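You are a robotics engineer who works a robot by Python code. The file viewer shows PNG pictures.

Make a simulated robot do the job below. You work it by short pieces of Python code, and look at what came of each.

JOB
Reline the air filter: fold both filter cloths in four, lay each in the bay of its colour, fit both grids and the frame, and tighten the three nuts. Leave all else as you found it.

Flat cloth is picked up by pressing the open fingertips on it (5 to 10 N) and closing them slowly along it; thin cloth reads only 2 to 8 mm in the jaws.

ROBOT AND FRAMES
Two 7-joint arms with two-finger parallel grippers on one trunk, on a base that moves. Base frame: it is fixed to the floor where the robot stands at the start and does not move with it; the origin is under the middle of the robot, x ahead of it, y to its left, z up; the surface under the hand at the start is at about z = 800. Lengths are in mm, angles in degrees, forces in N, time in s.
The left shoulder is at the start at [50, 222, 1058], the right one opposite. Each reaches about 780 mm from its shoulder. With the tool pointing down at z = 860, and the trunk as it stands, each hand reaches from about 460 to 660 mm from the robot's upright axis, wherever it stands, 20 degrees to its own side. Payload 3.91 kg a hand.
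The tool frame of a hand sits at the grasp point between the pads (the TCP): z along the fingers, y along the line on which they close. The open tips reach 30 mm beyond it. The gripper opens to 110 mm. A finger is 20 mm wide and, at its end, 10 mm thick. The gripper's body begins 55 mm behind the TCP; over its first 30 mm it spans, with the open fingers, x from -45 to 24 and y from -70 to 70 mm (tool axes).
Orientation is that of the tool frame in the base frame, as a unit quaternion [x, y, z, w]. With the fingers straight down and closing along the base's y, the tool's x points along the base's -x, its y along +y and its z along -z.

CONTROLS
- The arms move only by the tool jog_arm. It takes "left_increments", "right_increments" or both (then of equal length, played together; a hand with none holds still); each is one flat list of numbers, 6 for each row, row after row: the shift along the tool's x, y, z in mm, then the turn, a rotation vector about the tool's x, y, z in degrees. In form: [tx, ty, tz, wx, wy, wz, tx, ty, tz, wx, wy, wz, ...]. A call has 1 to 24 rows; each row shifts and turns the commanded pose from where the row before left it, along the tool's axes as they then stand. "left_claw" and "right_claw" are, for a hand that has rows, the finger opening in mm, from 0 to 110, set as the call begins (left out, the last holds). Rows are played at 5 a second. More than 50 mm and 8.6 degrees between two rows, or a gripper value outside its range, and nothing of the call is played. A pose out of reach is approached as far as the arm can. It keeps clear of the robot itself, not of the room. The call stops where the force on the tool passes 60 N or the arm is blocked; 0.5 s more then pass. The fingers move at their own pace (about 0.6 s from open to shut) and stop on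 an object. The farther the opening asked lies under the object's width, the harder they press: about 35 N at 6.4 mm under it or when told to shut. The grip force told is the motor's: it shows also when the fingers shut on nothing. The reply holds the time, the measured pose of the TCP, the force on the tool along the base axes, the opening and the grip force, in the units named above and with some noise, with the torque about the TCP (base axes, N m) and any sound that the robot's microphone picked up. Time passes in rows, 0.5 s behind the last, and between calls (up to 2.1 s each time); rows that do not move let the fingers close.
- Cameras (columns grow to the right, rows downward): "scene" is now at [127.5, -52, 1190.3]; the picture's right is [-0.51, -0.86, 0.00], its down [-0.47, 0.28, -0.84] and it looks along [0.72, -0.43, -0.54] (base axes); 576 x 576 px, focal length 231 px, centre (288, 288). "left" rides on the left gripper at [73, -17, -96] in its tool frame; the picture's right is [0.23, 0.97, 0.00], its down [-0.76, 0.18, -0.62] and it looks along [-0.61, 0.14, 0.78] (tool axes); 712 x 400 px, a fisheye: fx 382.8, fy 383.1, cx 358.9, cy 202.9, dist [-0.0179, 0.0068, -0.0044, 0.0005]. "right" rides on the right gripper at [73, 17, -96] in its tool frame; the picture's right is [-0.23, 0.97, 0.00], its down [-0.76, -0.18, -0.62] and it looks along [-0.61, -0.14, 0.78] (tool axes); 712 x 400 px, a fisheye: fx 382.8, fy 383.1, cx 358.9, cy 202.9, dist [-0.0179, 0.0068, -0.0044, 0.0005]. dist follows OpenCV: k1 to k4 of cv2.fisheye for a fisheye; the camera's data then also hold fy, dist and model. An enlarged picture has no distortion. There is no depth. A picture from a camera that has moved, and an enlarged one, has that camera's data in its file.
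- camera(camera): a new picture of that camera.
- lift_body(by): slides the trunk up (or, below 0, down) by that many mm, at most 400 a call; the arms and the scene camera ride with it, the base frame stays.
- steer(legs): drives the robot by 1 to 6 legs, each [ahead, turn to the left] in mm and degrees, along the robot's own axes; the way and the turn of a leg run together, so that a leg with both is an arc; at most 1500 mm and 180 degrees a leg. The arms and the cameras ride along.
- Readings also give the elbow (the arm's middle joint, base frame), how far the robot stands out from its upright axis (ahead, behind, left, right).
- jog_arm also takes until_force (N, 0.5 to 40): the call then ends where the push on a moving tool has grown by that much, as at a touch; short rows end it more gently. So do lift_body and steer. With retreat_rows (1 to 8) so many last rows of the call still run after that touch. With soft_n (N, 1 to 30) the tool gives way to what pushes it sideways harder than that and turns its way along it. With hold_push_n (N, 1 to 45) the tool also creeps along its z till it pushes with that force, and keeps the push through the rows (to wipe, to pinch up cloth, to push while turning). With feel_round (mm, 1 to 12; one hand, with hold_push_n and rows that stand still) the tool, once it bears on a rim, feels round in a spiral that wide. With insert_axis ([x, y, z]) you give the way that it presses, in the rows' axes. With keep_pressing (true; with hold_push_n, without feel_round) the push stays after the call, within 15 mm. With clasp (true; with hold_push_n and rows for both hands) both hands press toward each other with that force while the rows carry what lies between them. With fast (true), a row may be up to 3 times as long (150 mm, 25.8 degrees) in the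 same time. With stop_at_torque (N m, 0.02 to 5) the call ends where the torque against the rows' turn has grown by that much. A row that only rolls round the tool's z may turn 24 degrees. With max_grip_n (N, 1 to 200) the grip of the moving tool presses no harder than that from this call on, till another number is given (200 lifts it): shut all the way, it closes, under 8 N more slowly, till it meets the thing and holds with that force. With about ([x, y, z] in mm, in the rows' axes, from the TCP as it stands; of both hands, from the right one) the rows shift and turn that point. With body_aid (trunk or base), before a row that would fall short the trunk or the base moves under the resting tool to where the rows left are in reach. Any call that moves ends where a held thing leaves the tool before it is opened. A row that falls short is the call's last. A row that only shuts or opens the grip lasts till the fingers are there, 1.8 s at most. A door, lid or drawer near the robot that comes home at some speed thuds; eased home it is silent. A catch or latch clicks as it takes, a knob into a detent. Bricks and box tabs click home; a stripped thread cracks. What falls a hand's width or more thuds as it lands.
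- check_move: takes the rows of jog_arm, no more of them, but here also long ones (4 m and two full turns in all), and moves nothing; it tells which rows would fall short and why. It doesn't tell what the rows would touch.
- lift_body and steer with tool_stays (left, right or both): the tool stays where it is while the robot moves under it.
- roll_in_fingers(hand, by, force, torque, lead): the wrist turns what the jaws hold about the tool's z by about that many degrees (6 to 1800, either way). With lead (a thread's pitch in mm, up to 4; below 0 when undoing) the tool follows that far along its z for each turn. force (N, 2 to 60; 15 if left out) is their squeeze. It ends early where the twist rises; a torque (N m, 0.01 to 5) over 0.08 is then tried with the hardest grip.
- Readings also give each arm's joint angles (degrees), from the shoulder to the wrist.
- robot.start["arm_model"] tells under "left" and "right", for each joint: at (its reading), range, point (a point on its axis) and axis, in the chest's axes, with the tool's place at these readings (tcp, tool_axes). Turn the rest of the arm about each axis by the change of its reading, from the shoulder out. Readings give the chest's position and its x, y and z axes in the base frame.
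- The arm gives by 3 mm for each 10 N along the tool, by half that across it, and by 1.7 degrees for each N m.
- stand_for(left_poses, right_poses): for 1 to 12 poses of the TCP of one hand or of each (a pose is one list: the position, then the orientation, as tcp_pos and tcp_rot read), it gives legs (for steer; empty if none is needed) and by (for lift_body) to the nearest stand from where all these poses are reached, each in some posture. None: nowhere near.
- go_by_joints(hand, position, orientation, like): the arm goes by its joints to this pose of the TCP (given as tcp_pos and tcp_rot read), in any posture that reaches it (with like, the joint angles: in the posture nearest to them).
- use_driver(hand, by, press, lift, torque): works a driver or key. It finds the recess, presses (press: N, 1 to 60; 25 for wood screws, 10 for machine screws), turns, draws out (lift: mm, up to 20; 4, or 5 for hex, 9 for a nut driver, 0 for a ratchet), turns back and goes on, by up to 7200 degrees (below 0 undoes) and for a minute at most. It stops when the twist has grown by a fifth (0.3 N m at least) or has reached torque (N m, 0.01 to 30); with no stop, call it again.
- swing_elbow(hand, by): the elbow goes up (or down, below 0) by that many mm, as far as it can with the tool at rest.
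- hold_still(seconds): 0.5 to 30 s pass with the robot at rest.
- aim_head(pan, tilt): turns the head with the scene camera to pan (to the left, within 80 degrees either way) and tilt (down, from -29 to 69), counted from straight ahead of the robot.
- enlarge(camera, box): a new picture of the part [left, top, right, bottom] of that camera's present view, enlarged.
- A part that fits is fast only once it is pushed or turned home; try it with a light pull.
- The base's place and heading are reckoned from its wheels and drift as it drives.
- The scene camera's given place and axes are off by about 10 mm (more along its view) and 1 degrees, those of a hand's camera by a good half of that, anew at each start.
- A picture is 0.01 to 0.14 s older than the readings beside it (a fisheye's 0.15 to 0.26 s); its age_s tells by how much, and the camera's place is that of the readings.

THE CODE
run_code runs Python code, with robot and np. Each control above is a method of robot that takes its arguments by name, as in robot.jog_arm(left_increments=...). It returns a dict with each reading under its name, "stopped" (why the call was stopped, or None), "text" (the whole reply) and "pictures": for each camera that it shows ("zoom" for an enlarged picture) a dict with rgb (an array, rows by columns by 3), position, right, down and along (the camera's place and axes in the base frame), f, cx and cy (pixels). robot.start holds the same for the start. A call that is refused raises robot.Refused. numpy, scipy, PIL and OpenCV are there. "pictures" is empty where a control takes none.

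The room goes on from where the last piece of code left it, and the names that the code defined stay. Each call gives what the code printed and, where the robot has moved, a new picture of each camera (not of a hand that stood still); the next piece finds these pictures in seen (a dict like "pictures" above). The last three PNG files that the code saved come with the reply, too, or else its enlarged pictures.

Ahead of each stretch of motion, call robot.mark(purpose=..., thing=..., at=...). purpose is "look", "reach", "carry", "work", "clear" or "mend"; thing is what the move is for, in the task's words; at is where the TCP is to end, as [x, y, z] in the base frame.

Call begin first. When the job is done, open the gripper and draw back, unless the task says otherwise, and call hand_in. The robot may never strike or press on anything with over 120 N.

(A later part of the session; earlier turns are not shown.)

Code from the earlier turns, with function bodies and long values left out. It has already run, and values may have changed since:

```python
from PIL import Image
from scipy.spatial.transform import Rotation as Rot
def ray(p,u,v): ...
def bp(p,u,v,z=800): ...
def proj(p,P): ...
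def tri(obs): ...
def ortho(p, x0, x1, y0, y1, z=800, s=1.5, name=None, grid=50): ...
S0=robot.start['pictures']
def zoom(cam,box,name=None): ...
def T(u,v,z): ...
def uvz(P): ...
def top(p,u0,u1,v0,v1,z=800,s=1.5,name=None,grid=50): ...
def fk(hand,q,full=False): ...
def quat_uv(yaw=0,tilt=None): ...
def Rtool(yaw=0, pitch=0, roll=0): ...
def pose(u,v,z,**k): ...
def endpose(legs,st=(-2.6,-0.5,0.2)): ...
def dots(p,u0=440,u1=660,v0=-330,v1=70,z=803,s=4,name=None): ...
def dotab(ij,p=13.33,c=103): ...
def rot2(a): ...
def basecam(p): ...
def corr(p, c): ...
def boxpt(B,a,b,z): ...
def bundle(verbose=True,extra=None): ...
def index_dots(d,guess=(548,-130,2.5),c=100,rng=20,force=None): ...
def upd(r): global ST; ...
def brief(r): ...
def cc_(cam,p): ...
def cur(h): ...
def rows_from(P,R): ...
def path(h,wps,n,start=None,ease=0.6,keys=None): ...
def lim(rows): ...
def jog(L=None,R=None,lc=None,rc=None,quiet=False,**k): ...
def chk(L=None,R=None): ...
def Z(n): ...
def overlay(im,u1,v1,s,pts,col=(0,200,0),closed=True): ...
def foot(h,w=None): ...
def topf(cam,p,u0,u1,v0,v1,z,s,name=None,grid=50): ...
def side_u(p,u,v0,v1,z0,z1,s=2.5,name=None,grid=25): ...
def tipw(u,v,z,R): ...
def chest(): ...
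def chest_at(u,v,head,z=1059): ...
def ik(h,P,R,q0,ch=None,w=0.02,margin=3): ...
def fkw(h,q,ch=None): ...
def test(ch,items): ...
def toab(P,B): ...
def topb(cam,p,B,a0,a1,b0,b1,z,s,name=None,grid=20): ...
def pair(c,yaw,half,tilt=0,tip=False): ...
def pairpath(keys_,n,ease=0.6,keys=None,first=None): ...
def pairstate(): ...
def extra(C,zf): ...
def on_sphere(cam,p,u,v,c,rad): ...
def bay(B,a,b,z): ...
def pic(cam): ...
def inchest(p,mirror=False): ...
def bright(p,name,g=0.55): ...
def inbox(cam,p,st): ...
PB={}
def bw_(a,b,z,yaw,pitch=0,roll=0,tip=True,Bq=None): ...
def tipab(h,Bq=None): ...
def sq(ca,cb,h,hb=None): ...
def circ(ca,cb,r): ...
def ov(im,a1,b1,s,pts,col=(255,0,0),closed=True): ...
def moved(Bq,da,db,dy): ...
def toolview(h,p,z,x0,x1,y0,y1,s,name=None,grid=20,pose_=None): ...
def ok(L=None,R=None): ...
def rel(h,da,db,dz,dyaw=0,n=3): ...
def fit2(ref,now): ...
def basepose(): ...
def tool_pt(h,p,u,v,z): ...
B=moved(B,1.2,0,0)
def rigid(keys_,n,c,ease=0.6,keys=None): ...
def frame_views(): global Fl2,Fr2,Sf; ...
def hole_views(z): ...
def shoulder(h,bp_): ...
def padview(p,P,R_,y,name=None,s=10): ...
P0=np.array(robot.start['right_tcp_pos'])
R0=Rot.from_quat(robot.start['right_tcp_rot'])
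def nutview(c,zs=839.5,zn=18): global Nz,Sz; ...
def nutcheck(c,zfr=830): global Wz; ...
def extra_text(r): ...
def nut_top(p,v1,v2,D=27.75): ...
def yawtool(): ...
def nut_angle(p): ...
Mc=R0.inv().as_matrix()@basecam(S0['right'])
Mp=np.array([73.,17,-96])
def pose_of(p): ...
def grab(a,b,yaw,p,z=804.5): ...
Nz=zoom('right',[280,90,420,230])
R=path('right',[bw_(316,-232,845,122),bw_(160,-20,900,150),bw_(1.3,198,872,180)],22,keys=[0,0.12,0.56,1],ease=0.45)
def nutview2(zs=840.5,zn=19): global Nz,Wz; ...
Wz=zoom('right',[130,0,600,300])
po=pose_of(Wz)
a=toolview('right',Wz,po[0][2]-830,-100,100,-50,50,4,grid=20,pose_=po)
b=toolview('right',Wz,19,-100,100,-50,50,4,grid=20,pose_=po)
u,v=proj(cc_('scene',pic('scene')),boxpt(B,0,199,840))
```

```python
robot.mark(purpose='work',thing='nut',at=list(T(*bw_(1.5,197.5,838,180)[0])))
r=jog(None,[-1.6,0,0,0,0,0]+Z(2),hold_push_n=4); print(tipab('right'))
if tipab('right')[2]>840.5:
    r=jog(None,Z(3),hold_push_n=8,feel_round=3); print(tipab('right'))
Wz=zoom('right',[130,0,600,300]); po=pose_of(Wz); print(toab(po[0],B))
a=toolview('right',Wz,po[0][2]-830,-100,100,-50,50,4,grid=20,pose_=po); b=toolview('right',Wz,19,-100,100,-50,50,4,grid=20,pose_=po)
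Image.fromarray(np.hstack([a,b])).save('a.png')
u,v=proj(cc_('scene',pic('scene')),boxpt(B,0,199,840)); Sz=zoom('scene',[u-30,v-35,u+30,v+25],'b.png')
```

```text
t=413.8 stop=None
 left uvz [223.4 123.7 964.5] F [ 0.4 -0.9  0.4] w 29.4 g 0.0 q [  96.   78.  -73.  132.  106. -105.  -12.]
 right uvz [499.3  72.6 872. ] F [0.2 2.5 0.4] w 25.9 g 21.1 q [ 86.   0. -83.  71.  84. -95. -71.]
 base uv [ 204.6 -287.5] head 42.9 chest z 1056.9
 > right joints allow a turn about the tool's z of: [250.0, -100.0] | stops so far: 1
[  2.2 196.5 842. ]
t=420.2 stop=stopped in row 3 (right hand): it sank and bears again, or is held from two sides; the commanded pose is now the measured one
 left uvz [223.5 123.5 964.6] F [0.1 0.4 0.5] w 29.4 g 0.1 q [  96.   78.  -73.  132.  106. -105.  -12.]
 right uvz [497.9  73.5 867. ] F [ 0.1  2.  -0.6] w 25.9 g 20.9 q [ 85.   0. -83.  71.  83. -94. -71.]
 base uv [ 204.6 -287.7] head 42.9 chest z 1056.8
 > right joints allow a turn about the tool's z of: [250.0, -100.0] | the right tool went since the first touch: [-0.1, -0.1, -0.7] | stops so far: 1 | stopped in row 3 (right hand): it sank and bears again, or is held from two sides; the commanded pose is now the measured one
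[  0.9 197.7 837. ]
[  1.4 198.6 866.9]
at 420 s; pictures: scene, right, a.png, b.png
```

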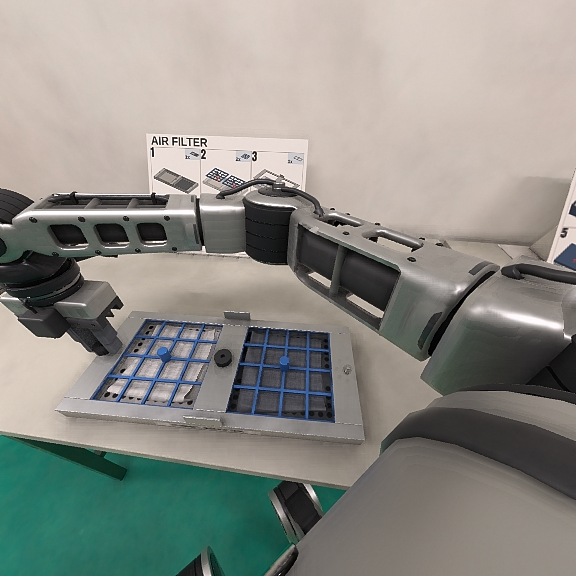

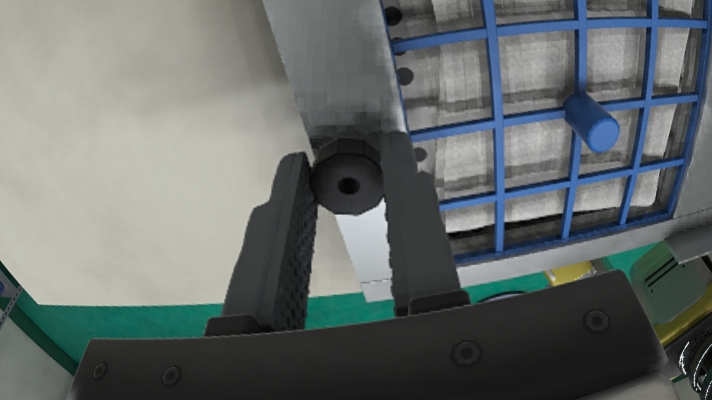

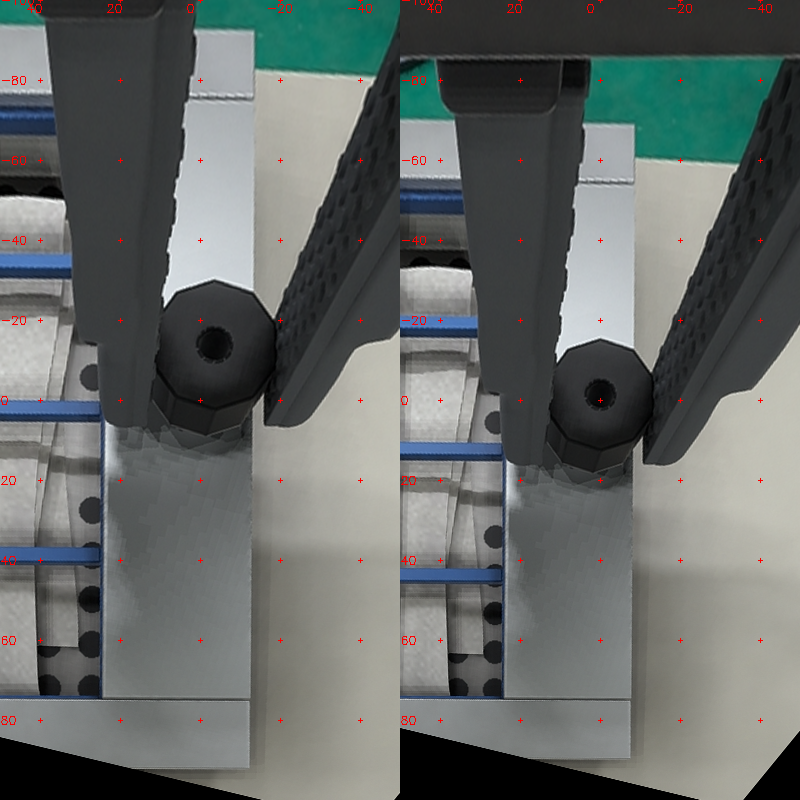

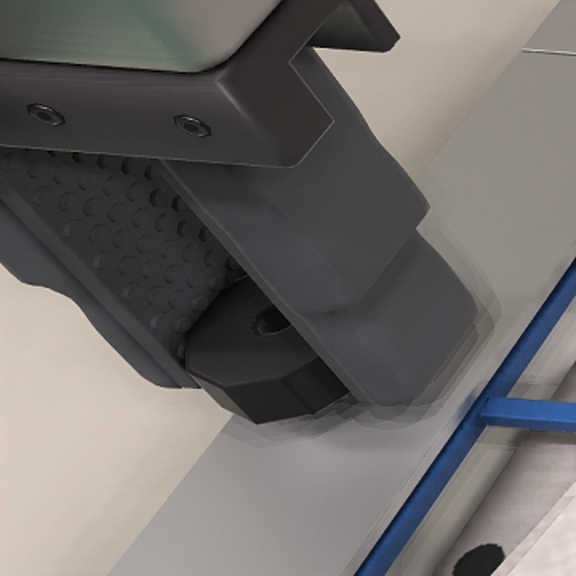

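```python
print(tipab('right'), yawtool(), basepose())
p=zoom('right',[280,90,420,230],'a.png')
```

```text
[  0.9 197.7 837. ] -179.84524025153516 [-318.6 -144.7   39.3]
at 420 s; pictures: a.png
```

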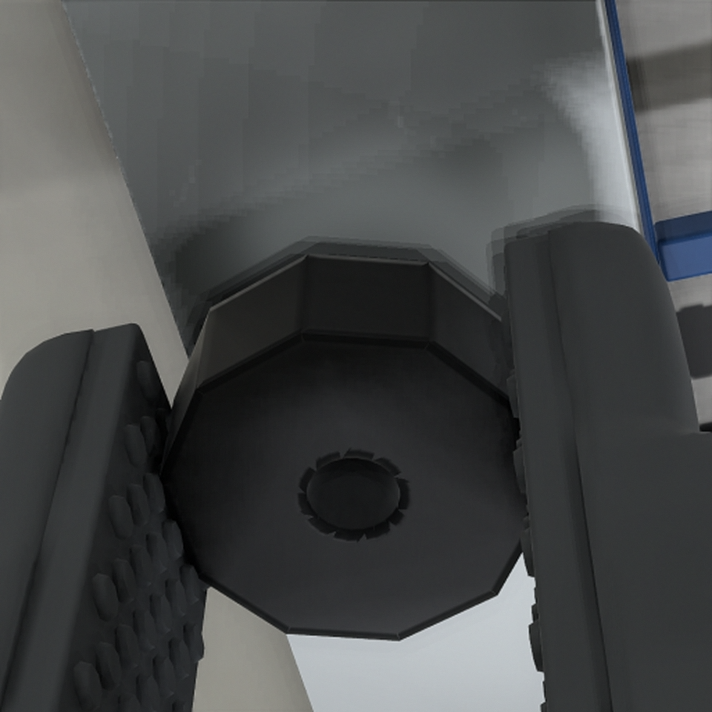

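```python
P,_=cur('right')
robot.mark(purpose='work',thing='nut',at=[float(P[0]),float(P[1]),float(P[2]-3)])
r=jog(None,Z(1)+[-1.3,0,0,0,0,0],None,33,quiet=True)
r=upd(robot.roll_in_fingers(hand='right',by=1800,force=30,torque=0.45,lead=1.0))
brief(r); print(extra_text(r)); print(tipab('right'),yawtool())
p=zoom('right',[280,90,420,230],'a.png')
```

```text
t=485.1 stop=None
 left uvz [223.4 123.5 964.7] F [-0.6 -0.5  0. ] w 29.4 g 0.0 q [  96.   78.  -74.  132.  106. -105.  -12.]
 right uvz [496.9  72.4 865. ] F [-1.   0.6 -0.1] w 40.8 g 0.0 q [ 118.  -11. -133.   71.  137.  -61.  172.]
 base uv [ 204.6 -287.6] head 42.9 chest z 1057.2
stops so far: 1 | fingers rolled: 857.0 | strokes: 10
[ -0.2 196.6 835. ] -75.15885439409794
at 485 s; pictures: scene, right, a.png
```

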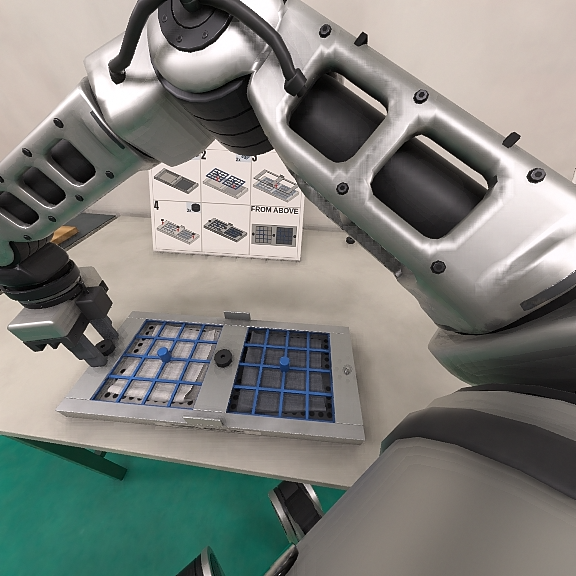

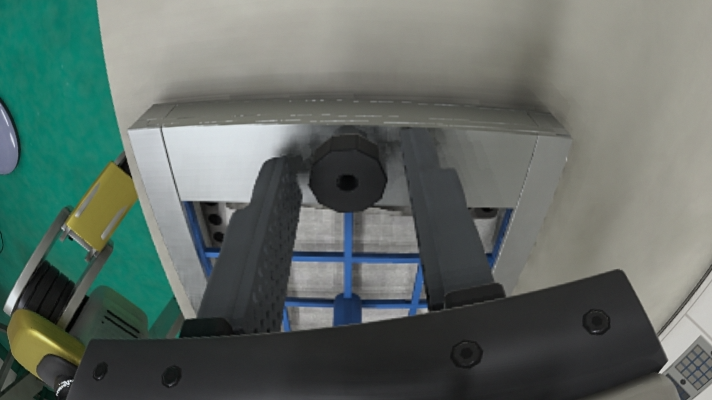

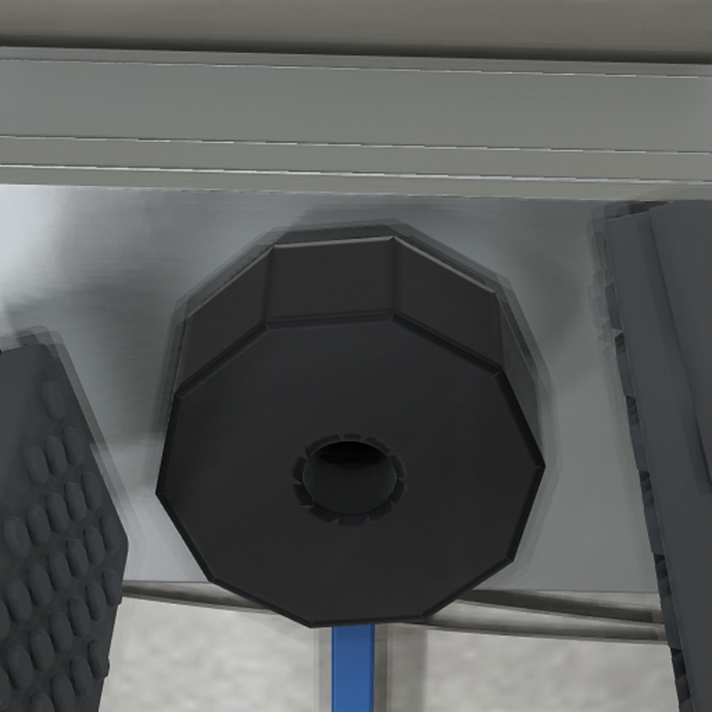

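```python
print(r['text'])
print({k:v for k,v in r.items() if k not in ('text','pictures') and not k.startswith(('left','right','chest'))})
print(nut_top(p,(157,495),(545,466)))
q=inbox('right',p,B); print(q['position'])
pp=zoom('scene',[50,280,380,460],'b.png')
```

```text
clock: 485.1
left_tcp_pos: [252.2, 39.6, 964.7]
left_tcp_rot: [0.392, 0.92, -0.001, 0.0]
left_wrist_force: [-0.7, -0.3, 0.0]
left_mean force: [-0.01, -0.08, -0.05]
left_torque: [0.03, 0.0, -0.02]
left_gripper_width: 29.4
left_grip_force: 0.0
left_joint angles: [96.4, 77.7, -74.0, 132.5, 106.5, -105.2, -12.1]
left_elbow: [12.2, 179.1, 1074.1]
right_tcp_pos: [491.7, -101.9, 865.0]
right_tcp_rot: [0.715, 0.699, 0.003, -0.004]
right_wrist_force: [-0.7, 0.9, -0.1]
right_mean force: [0.14, -0.33, 0.19]
right_torque: [0.03, -0.03, 0.02]
right_gripper_width: 40.8
right_grip_force: 0.0
right_joint angles: [117.5, -10.7, -132.6, 71.1, 137.4, -60.7, 172.4]
right_elbow: [439.9, -358.1, 1181.1]
trunk travel left (down, up): [-301.0, 182.0]
robot x, y, heading: [93.9, -340.2, 22.9]
stands out: [533.0, 293.0, 573.0, 293.0]
chest position: [90.9, -341.0, 1057.2]
chest axes: [[0.9196, 0.3928, 0.0], [-0.3928, 0.9196, 0.0], [0.0, 0.0, 1.0]]
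head pan, tilt: [-35.0, 41.9]
stops so far: 1
fingers rolled: 857.0
strokes: 10
{'stopped': None, 'clock': 485.1, 'trunk travel left (down, up)': [-301.0, 182.0], 'robot x, y, heading': [93.9, -340.2, 22.9], 'stands out': [533.0, 293.0, 573.0, 293.0], 'head pan, tilt': [-35.0, 41.9], 'stops so far': 1, 'fingers rolled': 857.0, 'strokes': 10}
[ -0.  198.6 847. ]
[  1.9 274.5 956. ]
at 485 s; pictures: b.png
```

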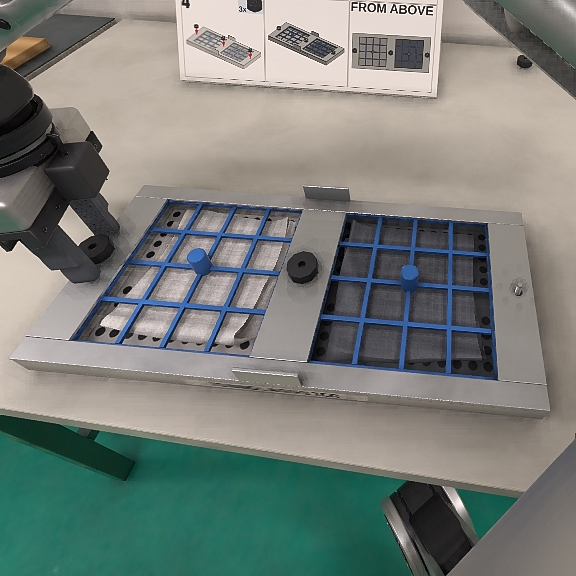

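```python
r=upd(robot.roll_in_fingers(hand='right',by=800,force=30,torque=0.45,lead=1.0))
brief(r); print(extra_text(r)); print(tipab('right'),yawtool())
p=zoom('right',[280,90,420,230],'a.png')
```

```text
t=547.1 stop=the twist at the wrist rose to the torque asked for
 left uvz [223.4 123.5 964.6] F [0.4 0.1 0.2] w 29.4 g 0.1 q [  94.   78.  -72.  133.  106. -106.  -12.]
 right uvz [496.5  72.4 863.6] F [-0.9  0.3 -0.1] w 39.9 g 0.1 q [  71.   -4.  -63.   71.   61. -108.   58.]
 base uv [ 204.6 -287.6] head 42.9 chest z 1060.5
stops so far: 1 | fingers rolled: 630.0 | strokes: 7 | stopped: the twist at the wrist rose to the torque asked for
[ -0.2 196.5 833.6] 46.517949250315525
at 547 s; pictures: scene, right, a.png
```

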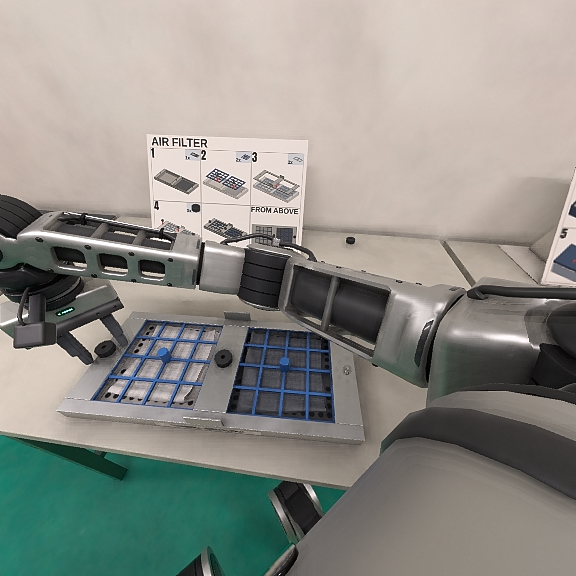

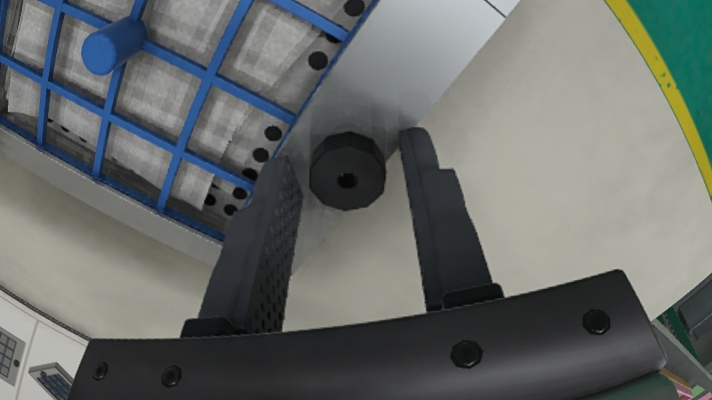

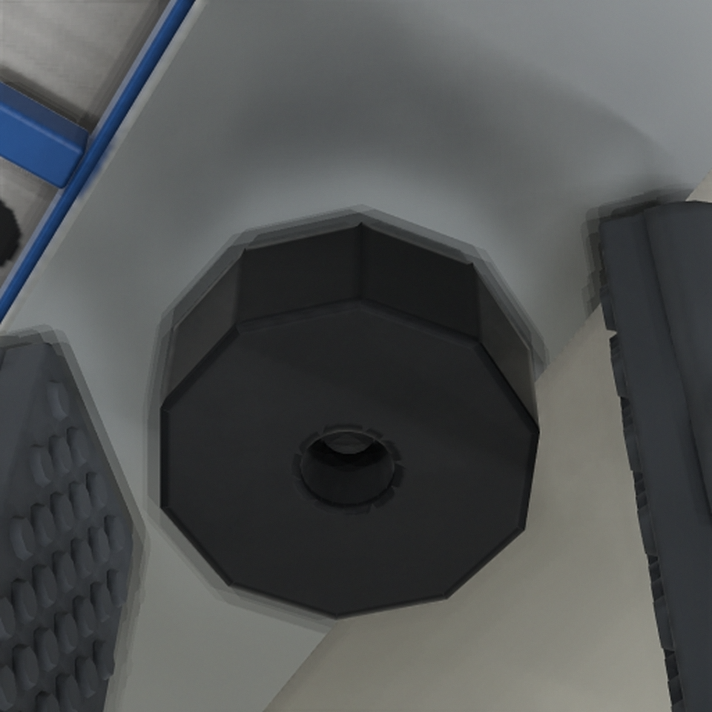

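```python
print(nut_top(p,(162,508),(539,432)))
print(PB['nut1'], basepose(), shoulder('right',basepose()))
pp=zoom('scene',[290,190,410,290],'b.png')
for yaw,pi,ro in [(90,0,0),(90,0,6),(90,0,-6),(0,6,0),(0,-6,0),(0,10,0),(0,-10,0),(45,0,0),(0,0,0)]:
    w=bw_(450.4,-264.5,804.5,yaw,pi,ro)
    R=path('right',[bw_(0,196,900,46.5),bw_(200,-250,900,yaw),bw_(440,-264.5,860,yaw,pi,ro),w],24)
    c=robot.check_move(right_increments=R)
    print(yaw,pi,ro,np.round(toab(T(*w[0]),B)),c['text'][:400].replace('\n',' | '))
```

```text
[ -1.3 197.6 846.5]
[ 450.4 -264.5  816. ] [-318.4 -144.3   39.3] [-139.2 -284.5]
90 0 0 [ 450. -264.  834.] right hand would fall short: row 23, 24 (row 23: the arm is stretched; short by 6.0 mm and 0.0 degrees; no clear posture reaches the last pose from here; it does with the base 100.0 mm ahead and 0.0 to the left; it does with the tool turned by [-4.0, -14.0, 0.0] degrees about the base axes; with body_aid the robot looks for a place from which the rows are in reach)
90 0 6 [ 450. -268.  834.] right hand would fall short: row 23, 24 (row 23: the arm is stretched; short by 6.0 mm and 0.0 degrees; no clear posture reaches the last pose from here; it does with the base 100.0 mm ahead and 0.0 to the left; it does with the tool turned by [-4.0, -14.0, -2.0] degrees about the base axes; with body_aid the robot looks for a place from which the rows are in reach)
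90 0 -6 [ 450. -261.  834.] right hand would fall short: row 23, 24 (row 23: joint 4 at its end (1 is at the shoulder); short by 12.0 mm and 0.0 degrees; no clear posture reaches the last pose from here; it does with the base 100.0 mm ahead and 0.0 to the left; it does with the tool turned by [-4.0, -14.0, 2.0] degrees about the base axes; with body_aid the robot looks for a place from which the rows are in reach)
0 6 0 [ 447. -264.  834.] every row is in reach
0 -6 0 [ 454. -264.  834.] right hand would fall short: row 21, 22, 23, 24 (row 21: the arm is stretched; short by 15.0 mm and 1.0 degrees; no clear posture reaches the last pose from here; it does with the base 100.0 mm ahead and 0.0 to the left; it does with the tool turned by [-8.0, -29.0, 0.0] degrees about the base axes; with body_aid the robot looks for a place from which the rows are in reach)
0 10 0 [ 445. -265.  834.] every row is in reach
0 -10 0 [ 456. -264.  834.] right hand would fall short: row 20, 21, 22, 23, 24 (row 20: the arm is stretched; short by 9.0 mm and 0.0 degrees; no clear posture reaches the last pose from here; it does with the base 200.0 mm ahead and 0.0 to the left; it does with the tool turned by [-8.0, -29.0, 0.0] degrees about the base axes; with body_aid the robot looks for a place from which the rows are in reach)
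45 0 0 [ 450. -264.  834.] right hand would fall short: row 23, 24 (row 23: the arm is stretched; short by 5.0 mm and 0.0 degrees; no clear posture reaches the last pose from here; it does with the base 100.0 mm ahead and 0.0 to the left; it does with the tool turned by [-4.0, -14.0, 0.0] degrees about the base axes; with body_aid the robot looks for a place from which the rows are in reach)
0 0 0 [ 450. -264.  834.] right hand would fall short: row 24 (row 24: the arm is stretched; short by 21.0 mm and 0.0 degrees; no clear posture reaches the last pose from here; it does with the base 100.0 mm ahead and 0.0 to the left; it does with the tool turned by [-4.0, -14.0, 0.0] degrees about the base axes; with body_aid the robot looks for a place from which the rows are in reach)
at 547 s; pictures: scene, b.png
```

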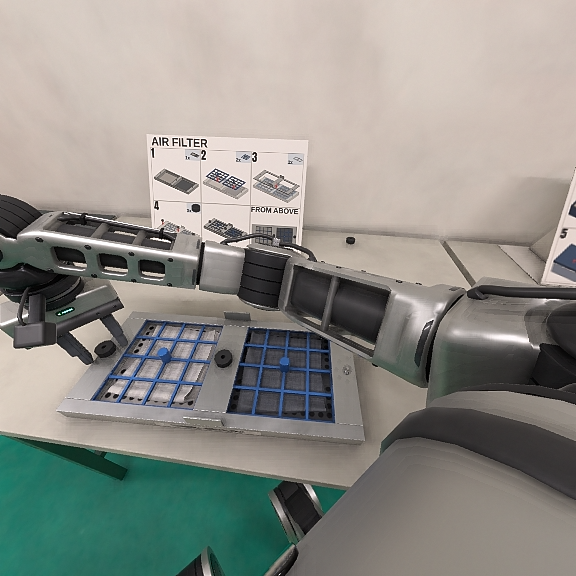

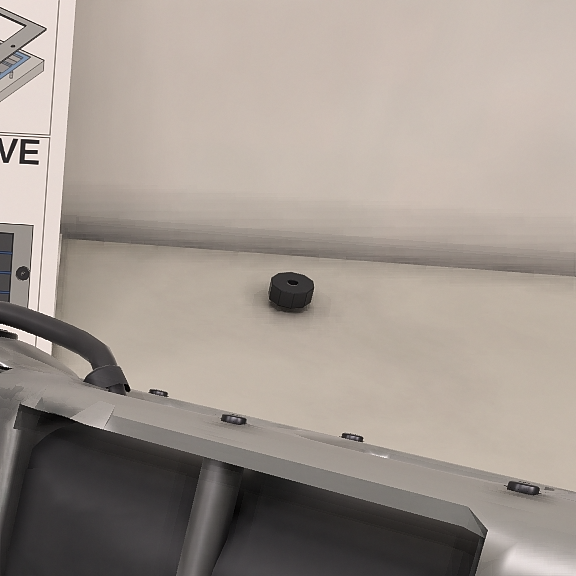

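```python
w=bw_(446,-264.5,845,0,8)
wps=[bw_(0,194,868,45),bw_(20,120,900,38),bw_(230,-225,895,10,3),bw_(400,-263,868,0,7),w]
R=path('right',wps,24,ease=0.35,keys=[0,0.09,0.2,0.68,0.9,1]); ok(None,R)
robot.mark(purpose='reach',thing='nut',at=list(T(*w[0])))
r=jog(None,R,None,44)
r=jog(None,Z(2),quiet=True)
print(tipab('right'))
Nz=zoom('right',[280,40,440,200],'a.png')
topb('right',Nz,B,425,475,-290,-240,816,10,'b.png',grid=5)
```

```text
[(24.0, 47.6, 2.9)] every row is in reach
t=552.4 stop=None
 left uvz [223.4 123.5 964.6] F [ 0.8  0.3 -0.1] w 29.4 g 0.0 q [  93.   78.  -72.  133.  106. -105.  -12.]
 right uvz [ 969.2 -357.8  874.8] F [-0.4 -0.7 -1. ] w 43.8 g 0.0 q [ 81.  59. -72.  45.  76. -87.  25.]
 base uv [ 204.6 -287.6] head 42.9 chest z 1064.2
 > right joints allow a turn about the tool's z of: [140.0, -190.0] | stops so far: 1
[ 446.6 -264.8  845.3]
at 553 s; pictures: scene, right, a.png, b.png
```

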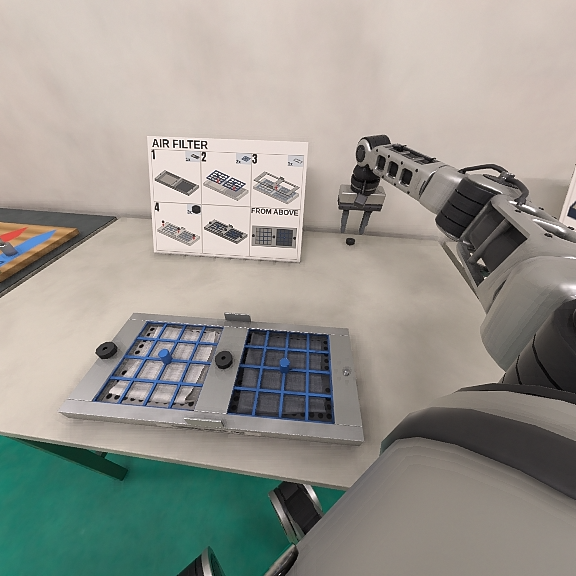

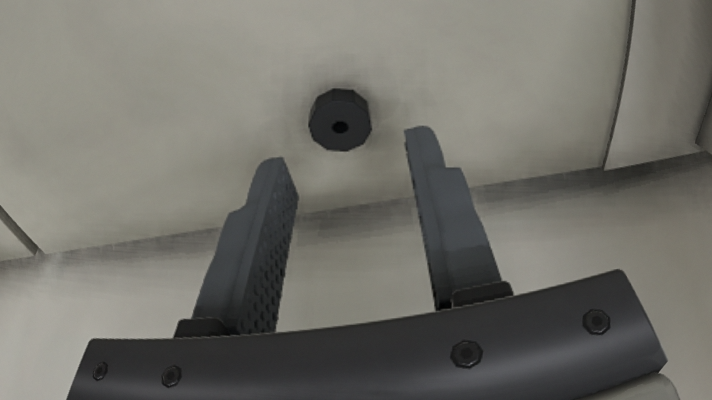

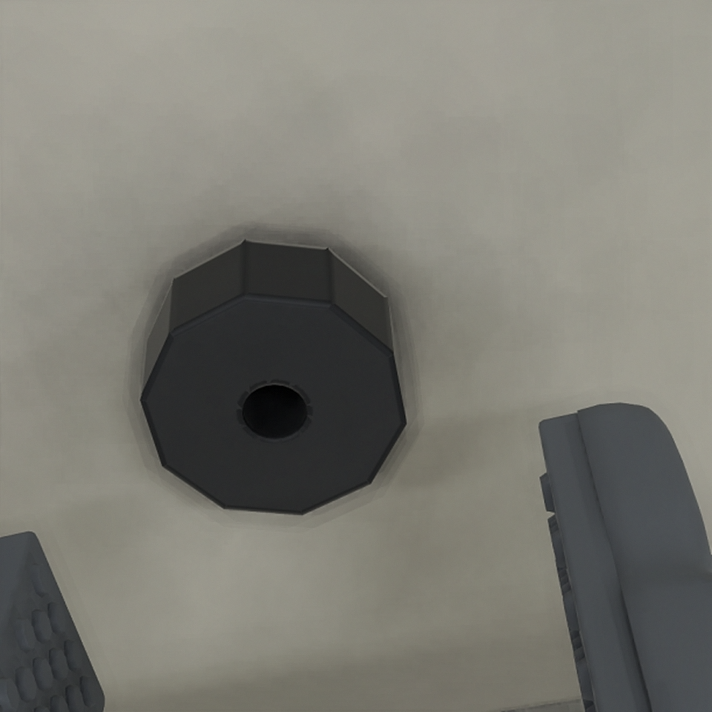

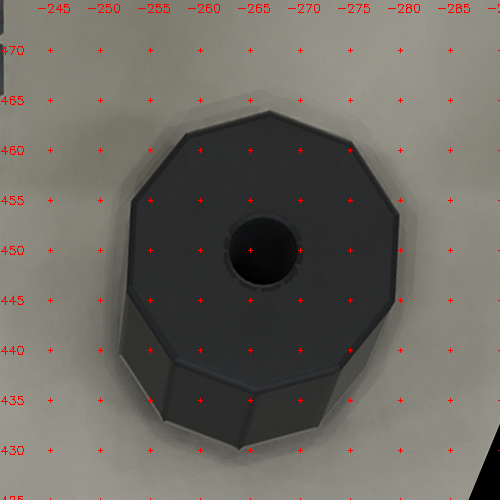

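```python
w=bw_(450.5,-266.3,805,-3.5,8)
R=path('right',[bw_(448.5,-266.3,823,-3.5,8),w],6,keys=[0,0.6,1],start=pose_of(Nz)); ok(None,R)
robot.mark(purpose='reach',thing='nut',at=list(T(*w[0])))
r=jog(None,R,None,42,until_force=5,quiet=True); print(tipab('right'),r['stopped'])
r=jog(None,Z(5),None,0,max_grip_n=25)
print(tipab('right'))
G=zoom('right',[280,90,420,230],'a.png')
topb('right',G,B,425,475,-290,-240,816,10,'b.png',grid=5)
```

```text
[(6.0, 9.0, 1.3)] every row is in reach
[ 449.3 -267.6  805.7] None
t=556.4 stop=None
 left uvz [223.4 123.5 964.6] F [-0.1  0.7  0.1] w 29.4 g 0.1 q [  94.   78.  -72.  133.  106. -105.  -12.]
 right uvz [ 972.1 -360.4  835.4] F [-0.3  1.4 -0.3] w 25.9 g 20.7 q [ 79.  58. -76.  43.  80. -81.  28.]
 base uv [ 204.6 -287.6] head 42.9 chest z 1061.9
 > right joints allow a turn about the tool's z of: [140.0, -200.0] | stops so far: 1
[ 449.2 -267.4  805.7]
at 556 s; pictures: scene, right, a.png, b.png
```

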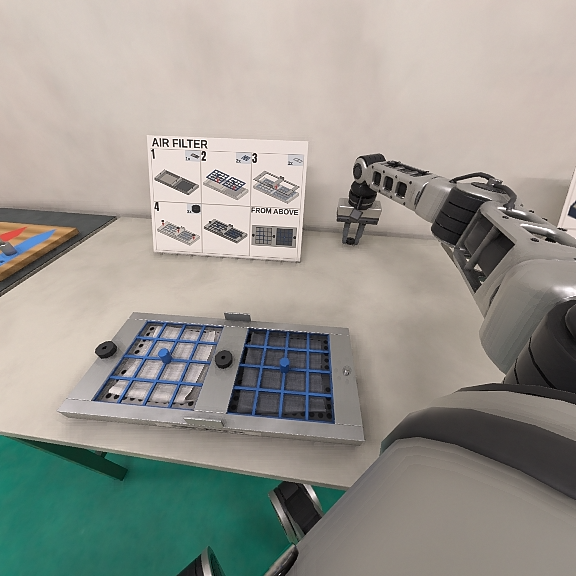

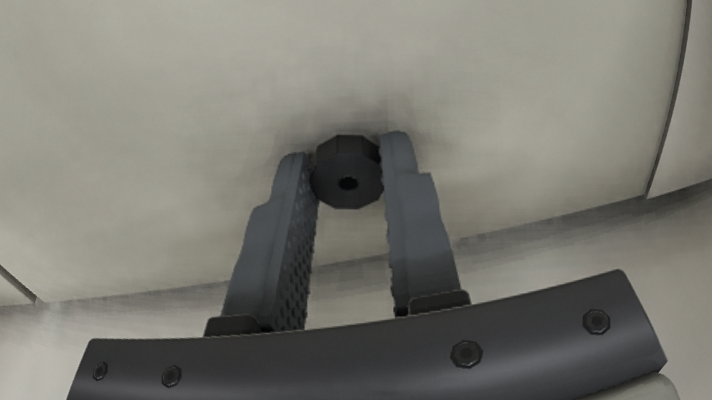

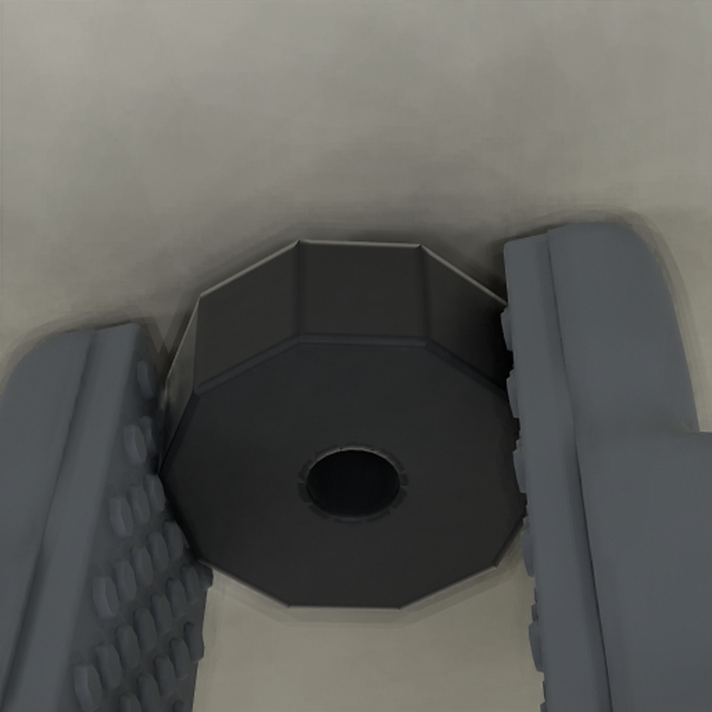

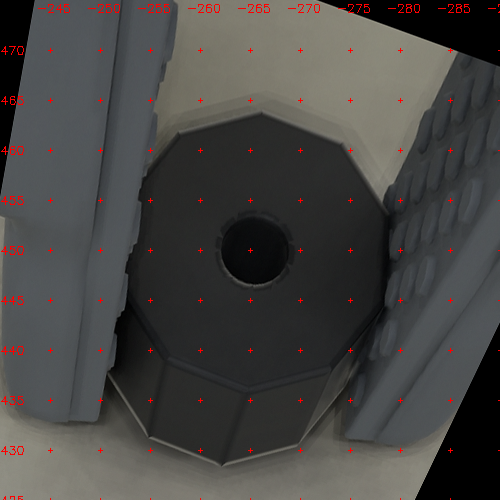

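```python
Pg,Rg=pose_of(G)
nutP=boxpt(B,449.8,-265.4,816)
nut_t=Rg.inv().apply(nutP-Pg); nut_up=Rg.inv().apply([0,0,1]); print(nut_t,nut_up)
def pl(w): return [float(x) for x in T(*w[0])]+[float(x) for x in w[1].as_quat()]
for yaws in ([0,45,-45],[90,45,135],[0,90,-90,180]):
    ps=[pl(bw_(0,-199,z,y)) for y in yaws for z in (834,872)]
    s=robot.stand_for(right_poses=ps); print(yaws,s['text'][:300])
for yaw in (0,45,-45):
    Ry=Rot.from_euler('z',yaw+3.5,degrees=True)*Rg
    w=(tuple(uvz(boxpt(B,0,-199,848.5)-Ry.apply(nut_t))),Ry)
    R=path('right',[bw_(440,-264.5,850,-3,8),bw_(200,-220,900,yaw/2,8),w],24)
    print(yaw,robot.check_move(right_increments=R)['text'][:500])
```

```text
[-0.8  0.2 19.5] [-0.1  0.  -1. ]
[0, 45, -45] legs: [[-75.0, 0.0]]
by: 0.0
[90, 45, 135] legs: [[-75.0, 0.0]]
by: 0.0
[0, 90, -90, 180] legs: [[-75.0, 0.0]]
by: 0.0
0 right hand would fall short: row 19, 20, 21, 22, 23, 24 (row 19: joint 4 at its end (1 is at the shoulder); short by 24.0 mm and 0.0 degrees; the last pose is in reach with the trunk moved by -200.0 mm; with body_aid the robot looks for a place from which the rows are in reach)
45 right hand would fall short: row 19, 20, 21, 22, 23, 24 (row 19: joint 4 at its end (1 is at the shoulder); short by 23.0 mm and 2.0 degrees; the last pose is in reach with the trunk moved by -200.0 mm; with body_aid the robot looks for a place from which the rows are in reach)
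-45 right hand would fall short: row 19, 20, 21, 22, 23, 24 (row 19: joint 4 at its end (1 is at the shoulder); short by 16.0 mm and 2.0 degrees; the last pose is in reach with the trunk moved by 150.0 mm; with body_aid the robot looks for a place from which the rows are in reach)
at 556 s; pictures: scene
```

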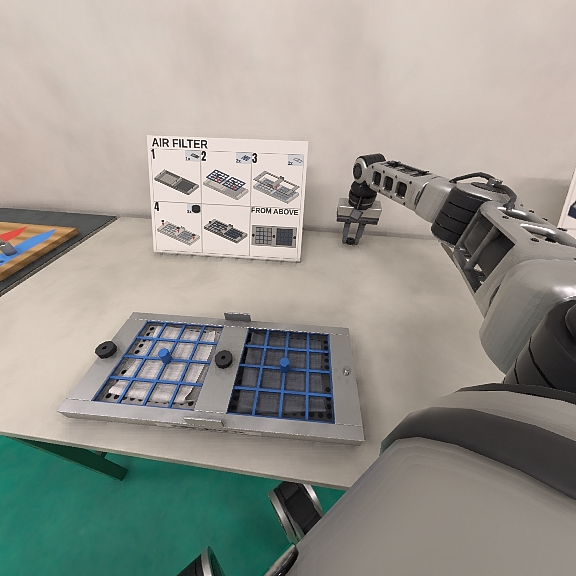

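```python
def nutw(a,b,ztop,Rn=None):
    Rn=Rg if Rn is None else Rn
    return (tuple(uvz(boxpt(B,a,b,ztop)-Rn.apply(nut_t))),Rn)
hd=np.radians(basepose()[2]); back=110
pre=np.array([0,-199])+back*np.array([np.cos(hd),np.sin(hd)]); print(pre)
ref_pic=zoom('scene',[50,280,380,460],'c.png')
R=path('right',[nutw(444,-264,845),nutw(380,-243,880),nutw(pre[0],pre[1],884)],16,keys=[0,0.12,0.32,1]); ok(None,R)
robot.mark(purpose='carry',thing='nut',at=list(T(*nutw(0,-199,849)[0])))
r=jog(None,R)
r=upd(robot.steer(legs=[[-back,0]])); brief(r); print(extra_text(r))
r=jog(None,Z(2),quiet=True)
print(tipab('right'),basepose())
Nz=zoom('right',[270,40,430,220],'a.png')
Wz=zoom('right',[130,0,600,300],'b.png')
```

```text
[  85.2 -129.4]
[(16.0, 36.7, 0.1)] every row is in reach
t=560.0 stop=None
 left uvz [223.5 123.5 964.6] F [-0.3  0.9  0.1] w 29.4 g 0.2 q [  94.   78.  -71.  132.  106. -106.  -12.]
 right uvz [ 599.3 -249.6  905.6] F [0.  0.9 0.6] w 25.9 g 21.1 q [  85.   67.  -76.  137.   88. -100.  112.]
 base uv [ 204.6 -287.6] head 42.9 chest z 1058.2
 > right joints allow a turn about the tool's z of: [60.0, -280.0] | stops so far: 1
t=561.4 stop=None
 left uvz [143.6  48.9 964.9] F [ 0.2  0.4 -0.1] w 29.4 g 0.1 q [  94.   78.  -71.  132.  106. -106.  -12.]
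 right uvz [ 521.2 -321.9  904.9] F [-0.1  0.3 -0.3] w 25.9 g 21.0 q [  85.   67.  -76.  137.   88. -100.  112.]
 base uv [ 122.1 -366.8] head 43.1 chest z 1057.1
stops so far: 1
[   1.4 -199.   875.1] [-402.6 -212.6   39.2]
at 562 s; pictures: scene, right, left, c.png, a.png, b.png
```

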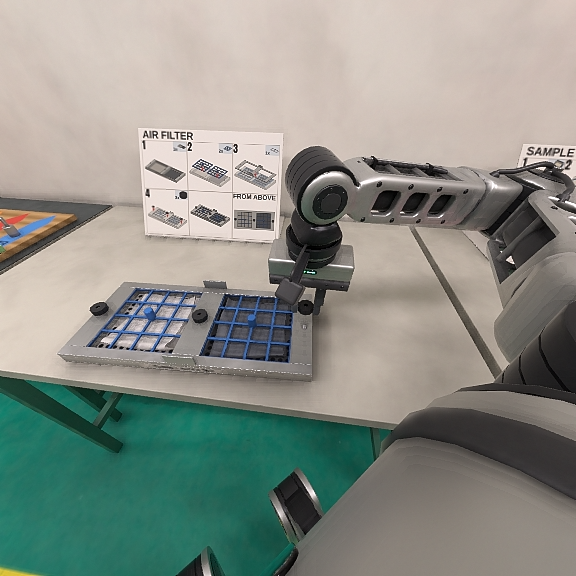

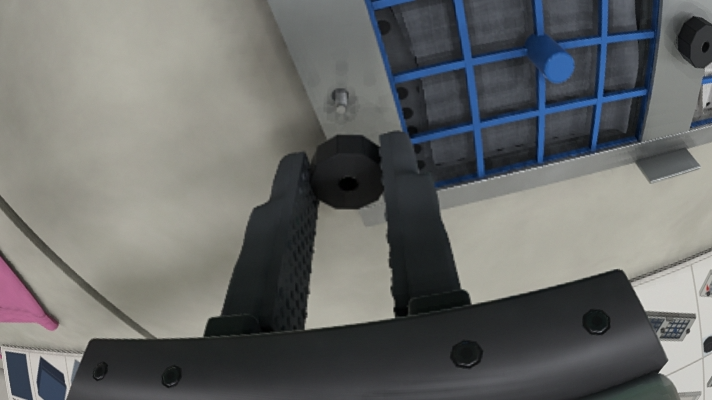

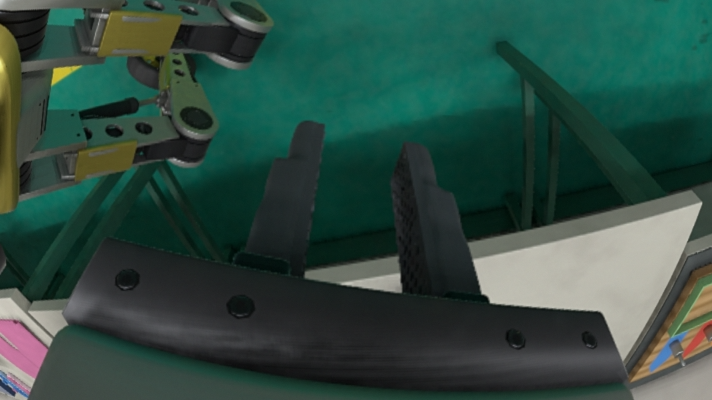

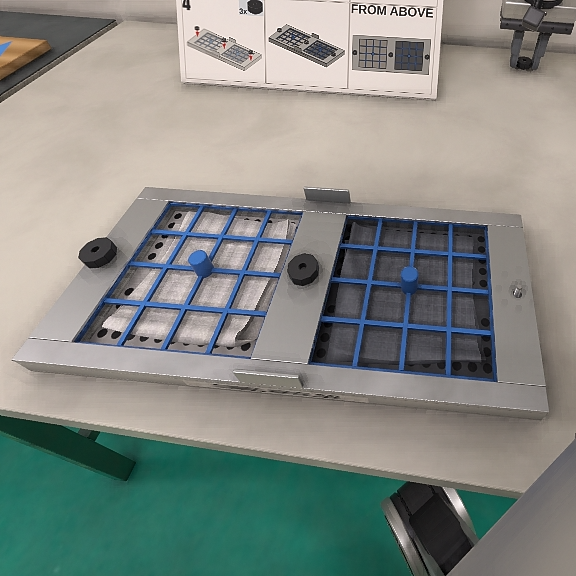

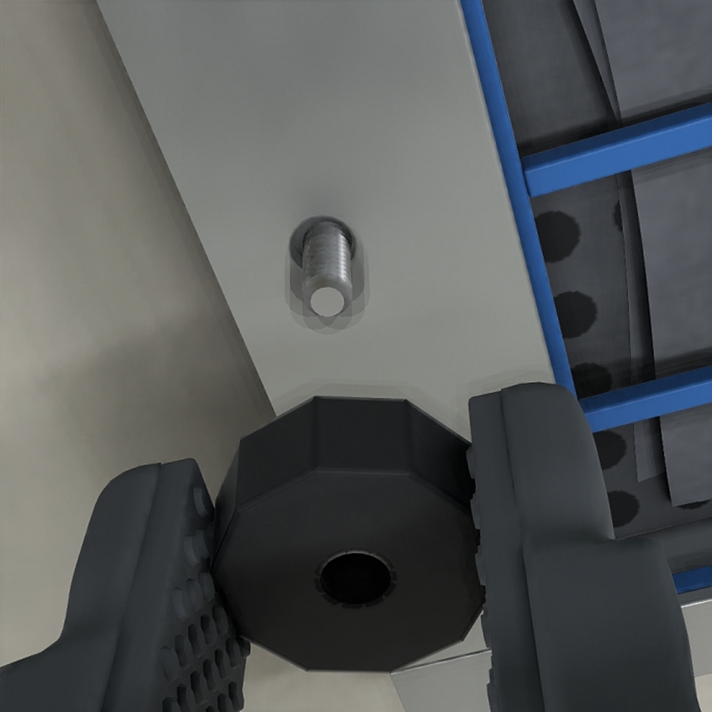

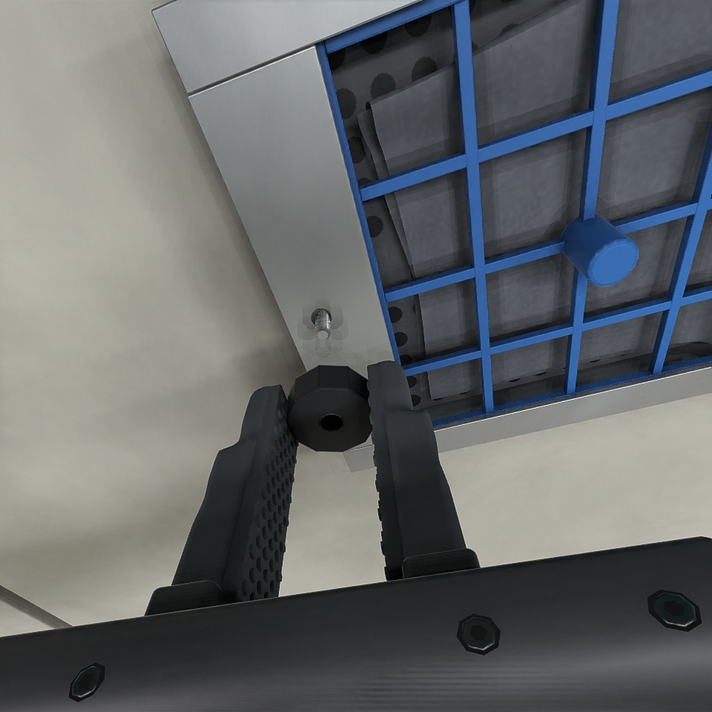

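```python
q=inbox('right',Nz,B); Pn,Rn=pose_of(Nz)
st=bp(q,327,301,840.5); sb=bp(q,322,243,829.7)
nt=toab(Pn+Rn.apply(nut_t),B)
print(st,sb,nt, bp(q,355,578,nt[2]), Rn.apply(nut_up)*100)
a=topb('right',Nz,B,-22,22,-221,-177,840.5,12,'c.png',grid=5)
b=topb('right',Nz,B,-22,22,-221,-177,nt[2],12,'d.png',grid=5)
Image.fromarray(np.hstack([np.array(Image.open('c.png')),np.array(Image.open('d.png'))])).save('a.png')
topb('right',Wz,B,-100,100,-240,-60,829.7,3.5,'b.png',grid=20)
```

```text
[  -2.1 -198.8  840.5] [  -3.6 -198.8  829.7] [   0.9 -197.3  886.2] [   1.  -197.3  886.2] [  0.8   0.1 100. ]
at 562 s; pictures: d.png, a.png, b.png
```

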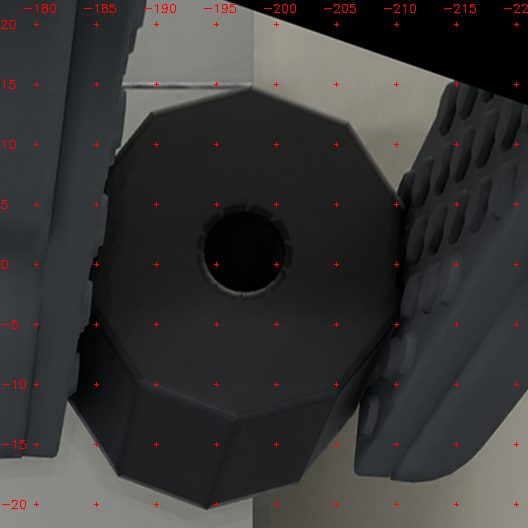

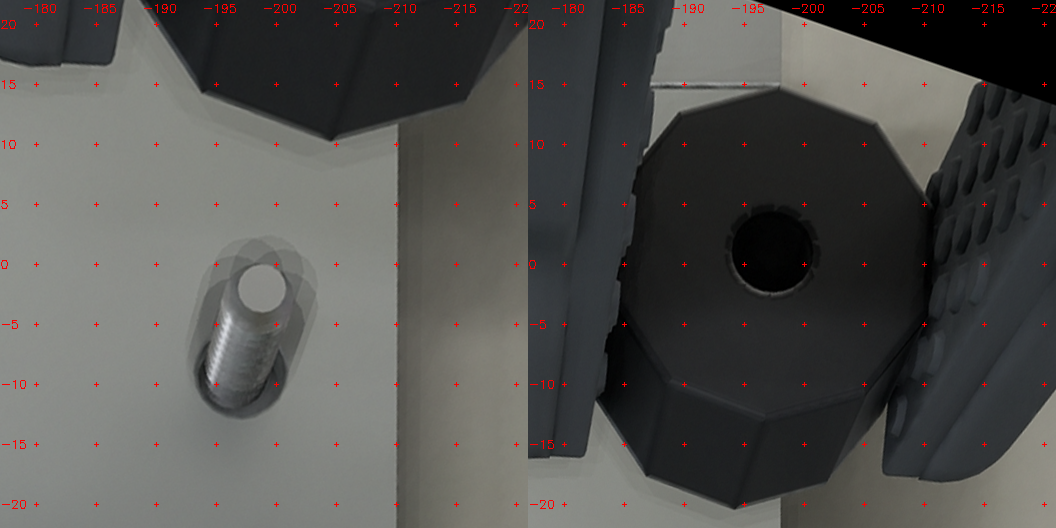

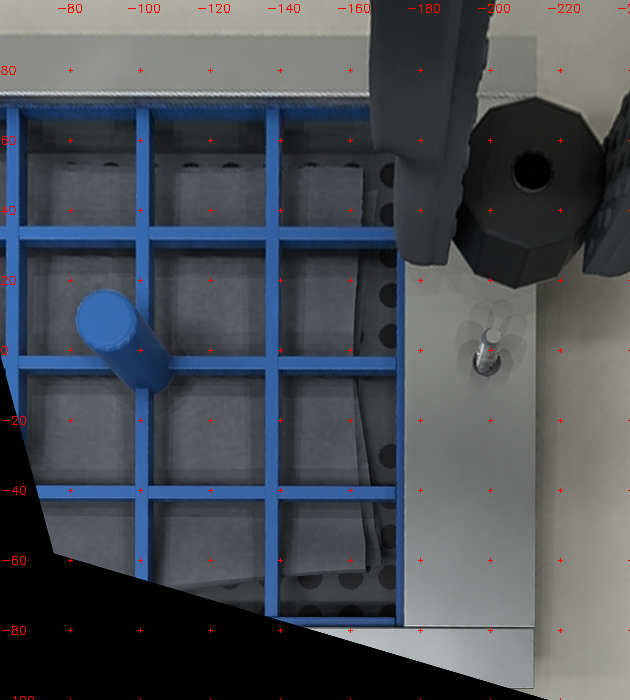

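```python
def relw(pts):
    P,R_=cur('right'); o=boxpt(B,0,0,0)
    return rows_from([P]+[P+boxpt(B,*p)-o for p in pts],[R_]*(len(pts)+1))
da,db=-3.3,-1.5
R=relw([(da*.5,db*.5,-5),(da,db,-12),(da,db,-18),(da,db,-23),(da,db,-27),(da,db,-29.5),(da,db,-32),(da,db,-34),(da,db,-36),(da,db,-38),(da,db,-39.5)]); ok(None,R)
robot.mark(purpose='carry',thing='nut',at=list(T(*nutw(-2.5,-198.8,848.5)[0])))
r=jog(None,R,until_force=3)
print(tipab('right'))
p=zoom('right',[280,90,420,230],'a.png'); Pn,Rn=pose_of(p); print(toab(Pn+Rn.apply(nut_t),B))
```

```text
[(11.0, 7.2, 0.0)] every row is in reach
t=564.3 stop=stopped in row 9 (right hand): the force on the tool changed by as much as was asked; the commanded pose now lies on the row's line, as far along as the tool got
 left uvz [143.5  48.5 964.8] F [-0.7 -0.2  0.7] w 29.4 g 0.0 q [  94.   78.  -71.  132.  106. -106.  -12.]
 right uvz [ 517.4 -325.4  873.4] F [ 0.6  0.1 -0.8] w 25.9 g 20.9 q [ 81.  67. -79. 138.  82. -97. 112.]
 base uv [ 121.7 -367.1] head 43.1 chest z 1057.1
 > right joints allow a turn about the tool's z of: [60.0, -280.0] | stops so far: 1 | stopped in row 9 (right hand): the force on the tool changed by as much as was asked; the commanded pose now lies on the row's line, as far along as the tool got
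[  -2.3 -202.   843.7]
[  -2.5 -199.6  853.8]
at 564 s; pictures: scene, right, a.png
```

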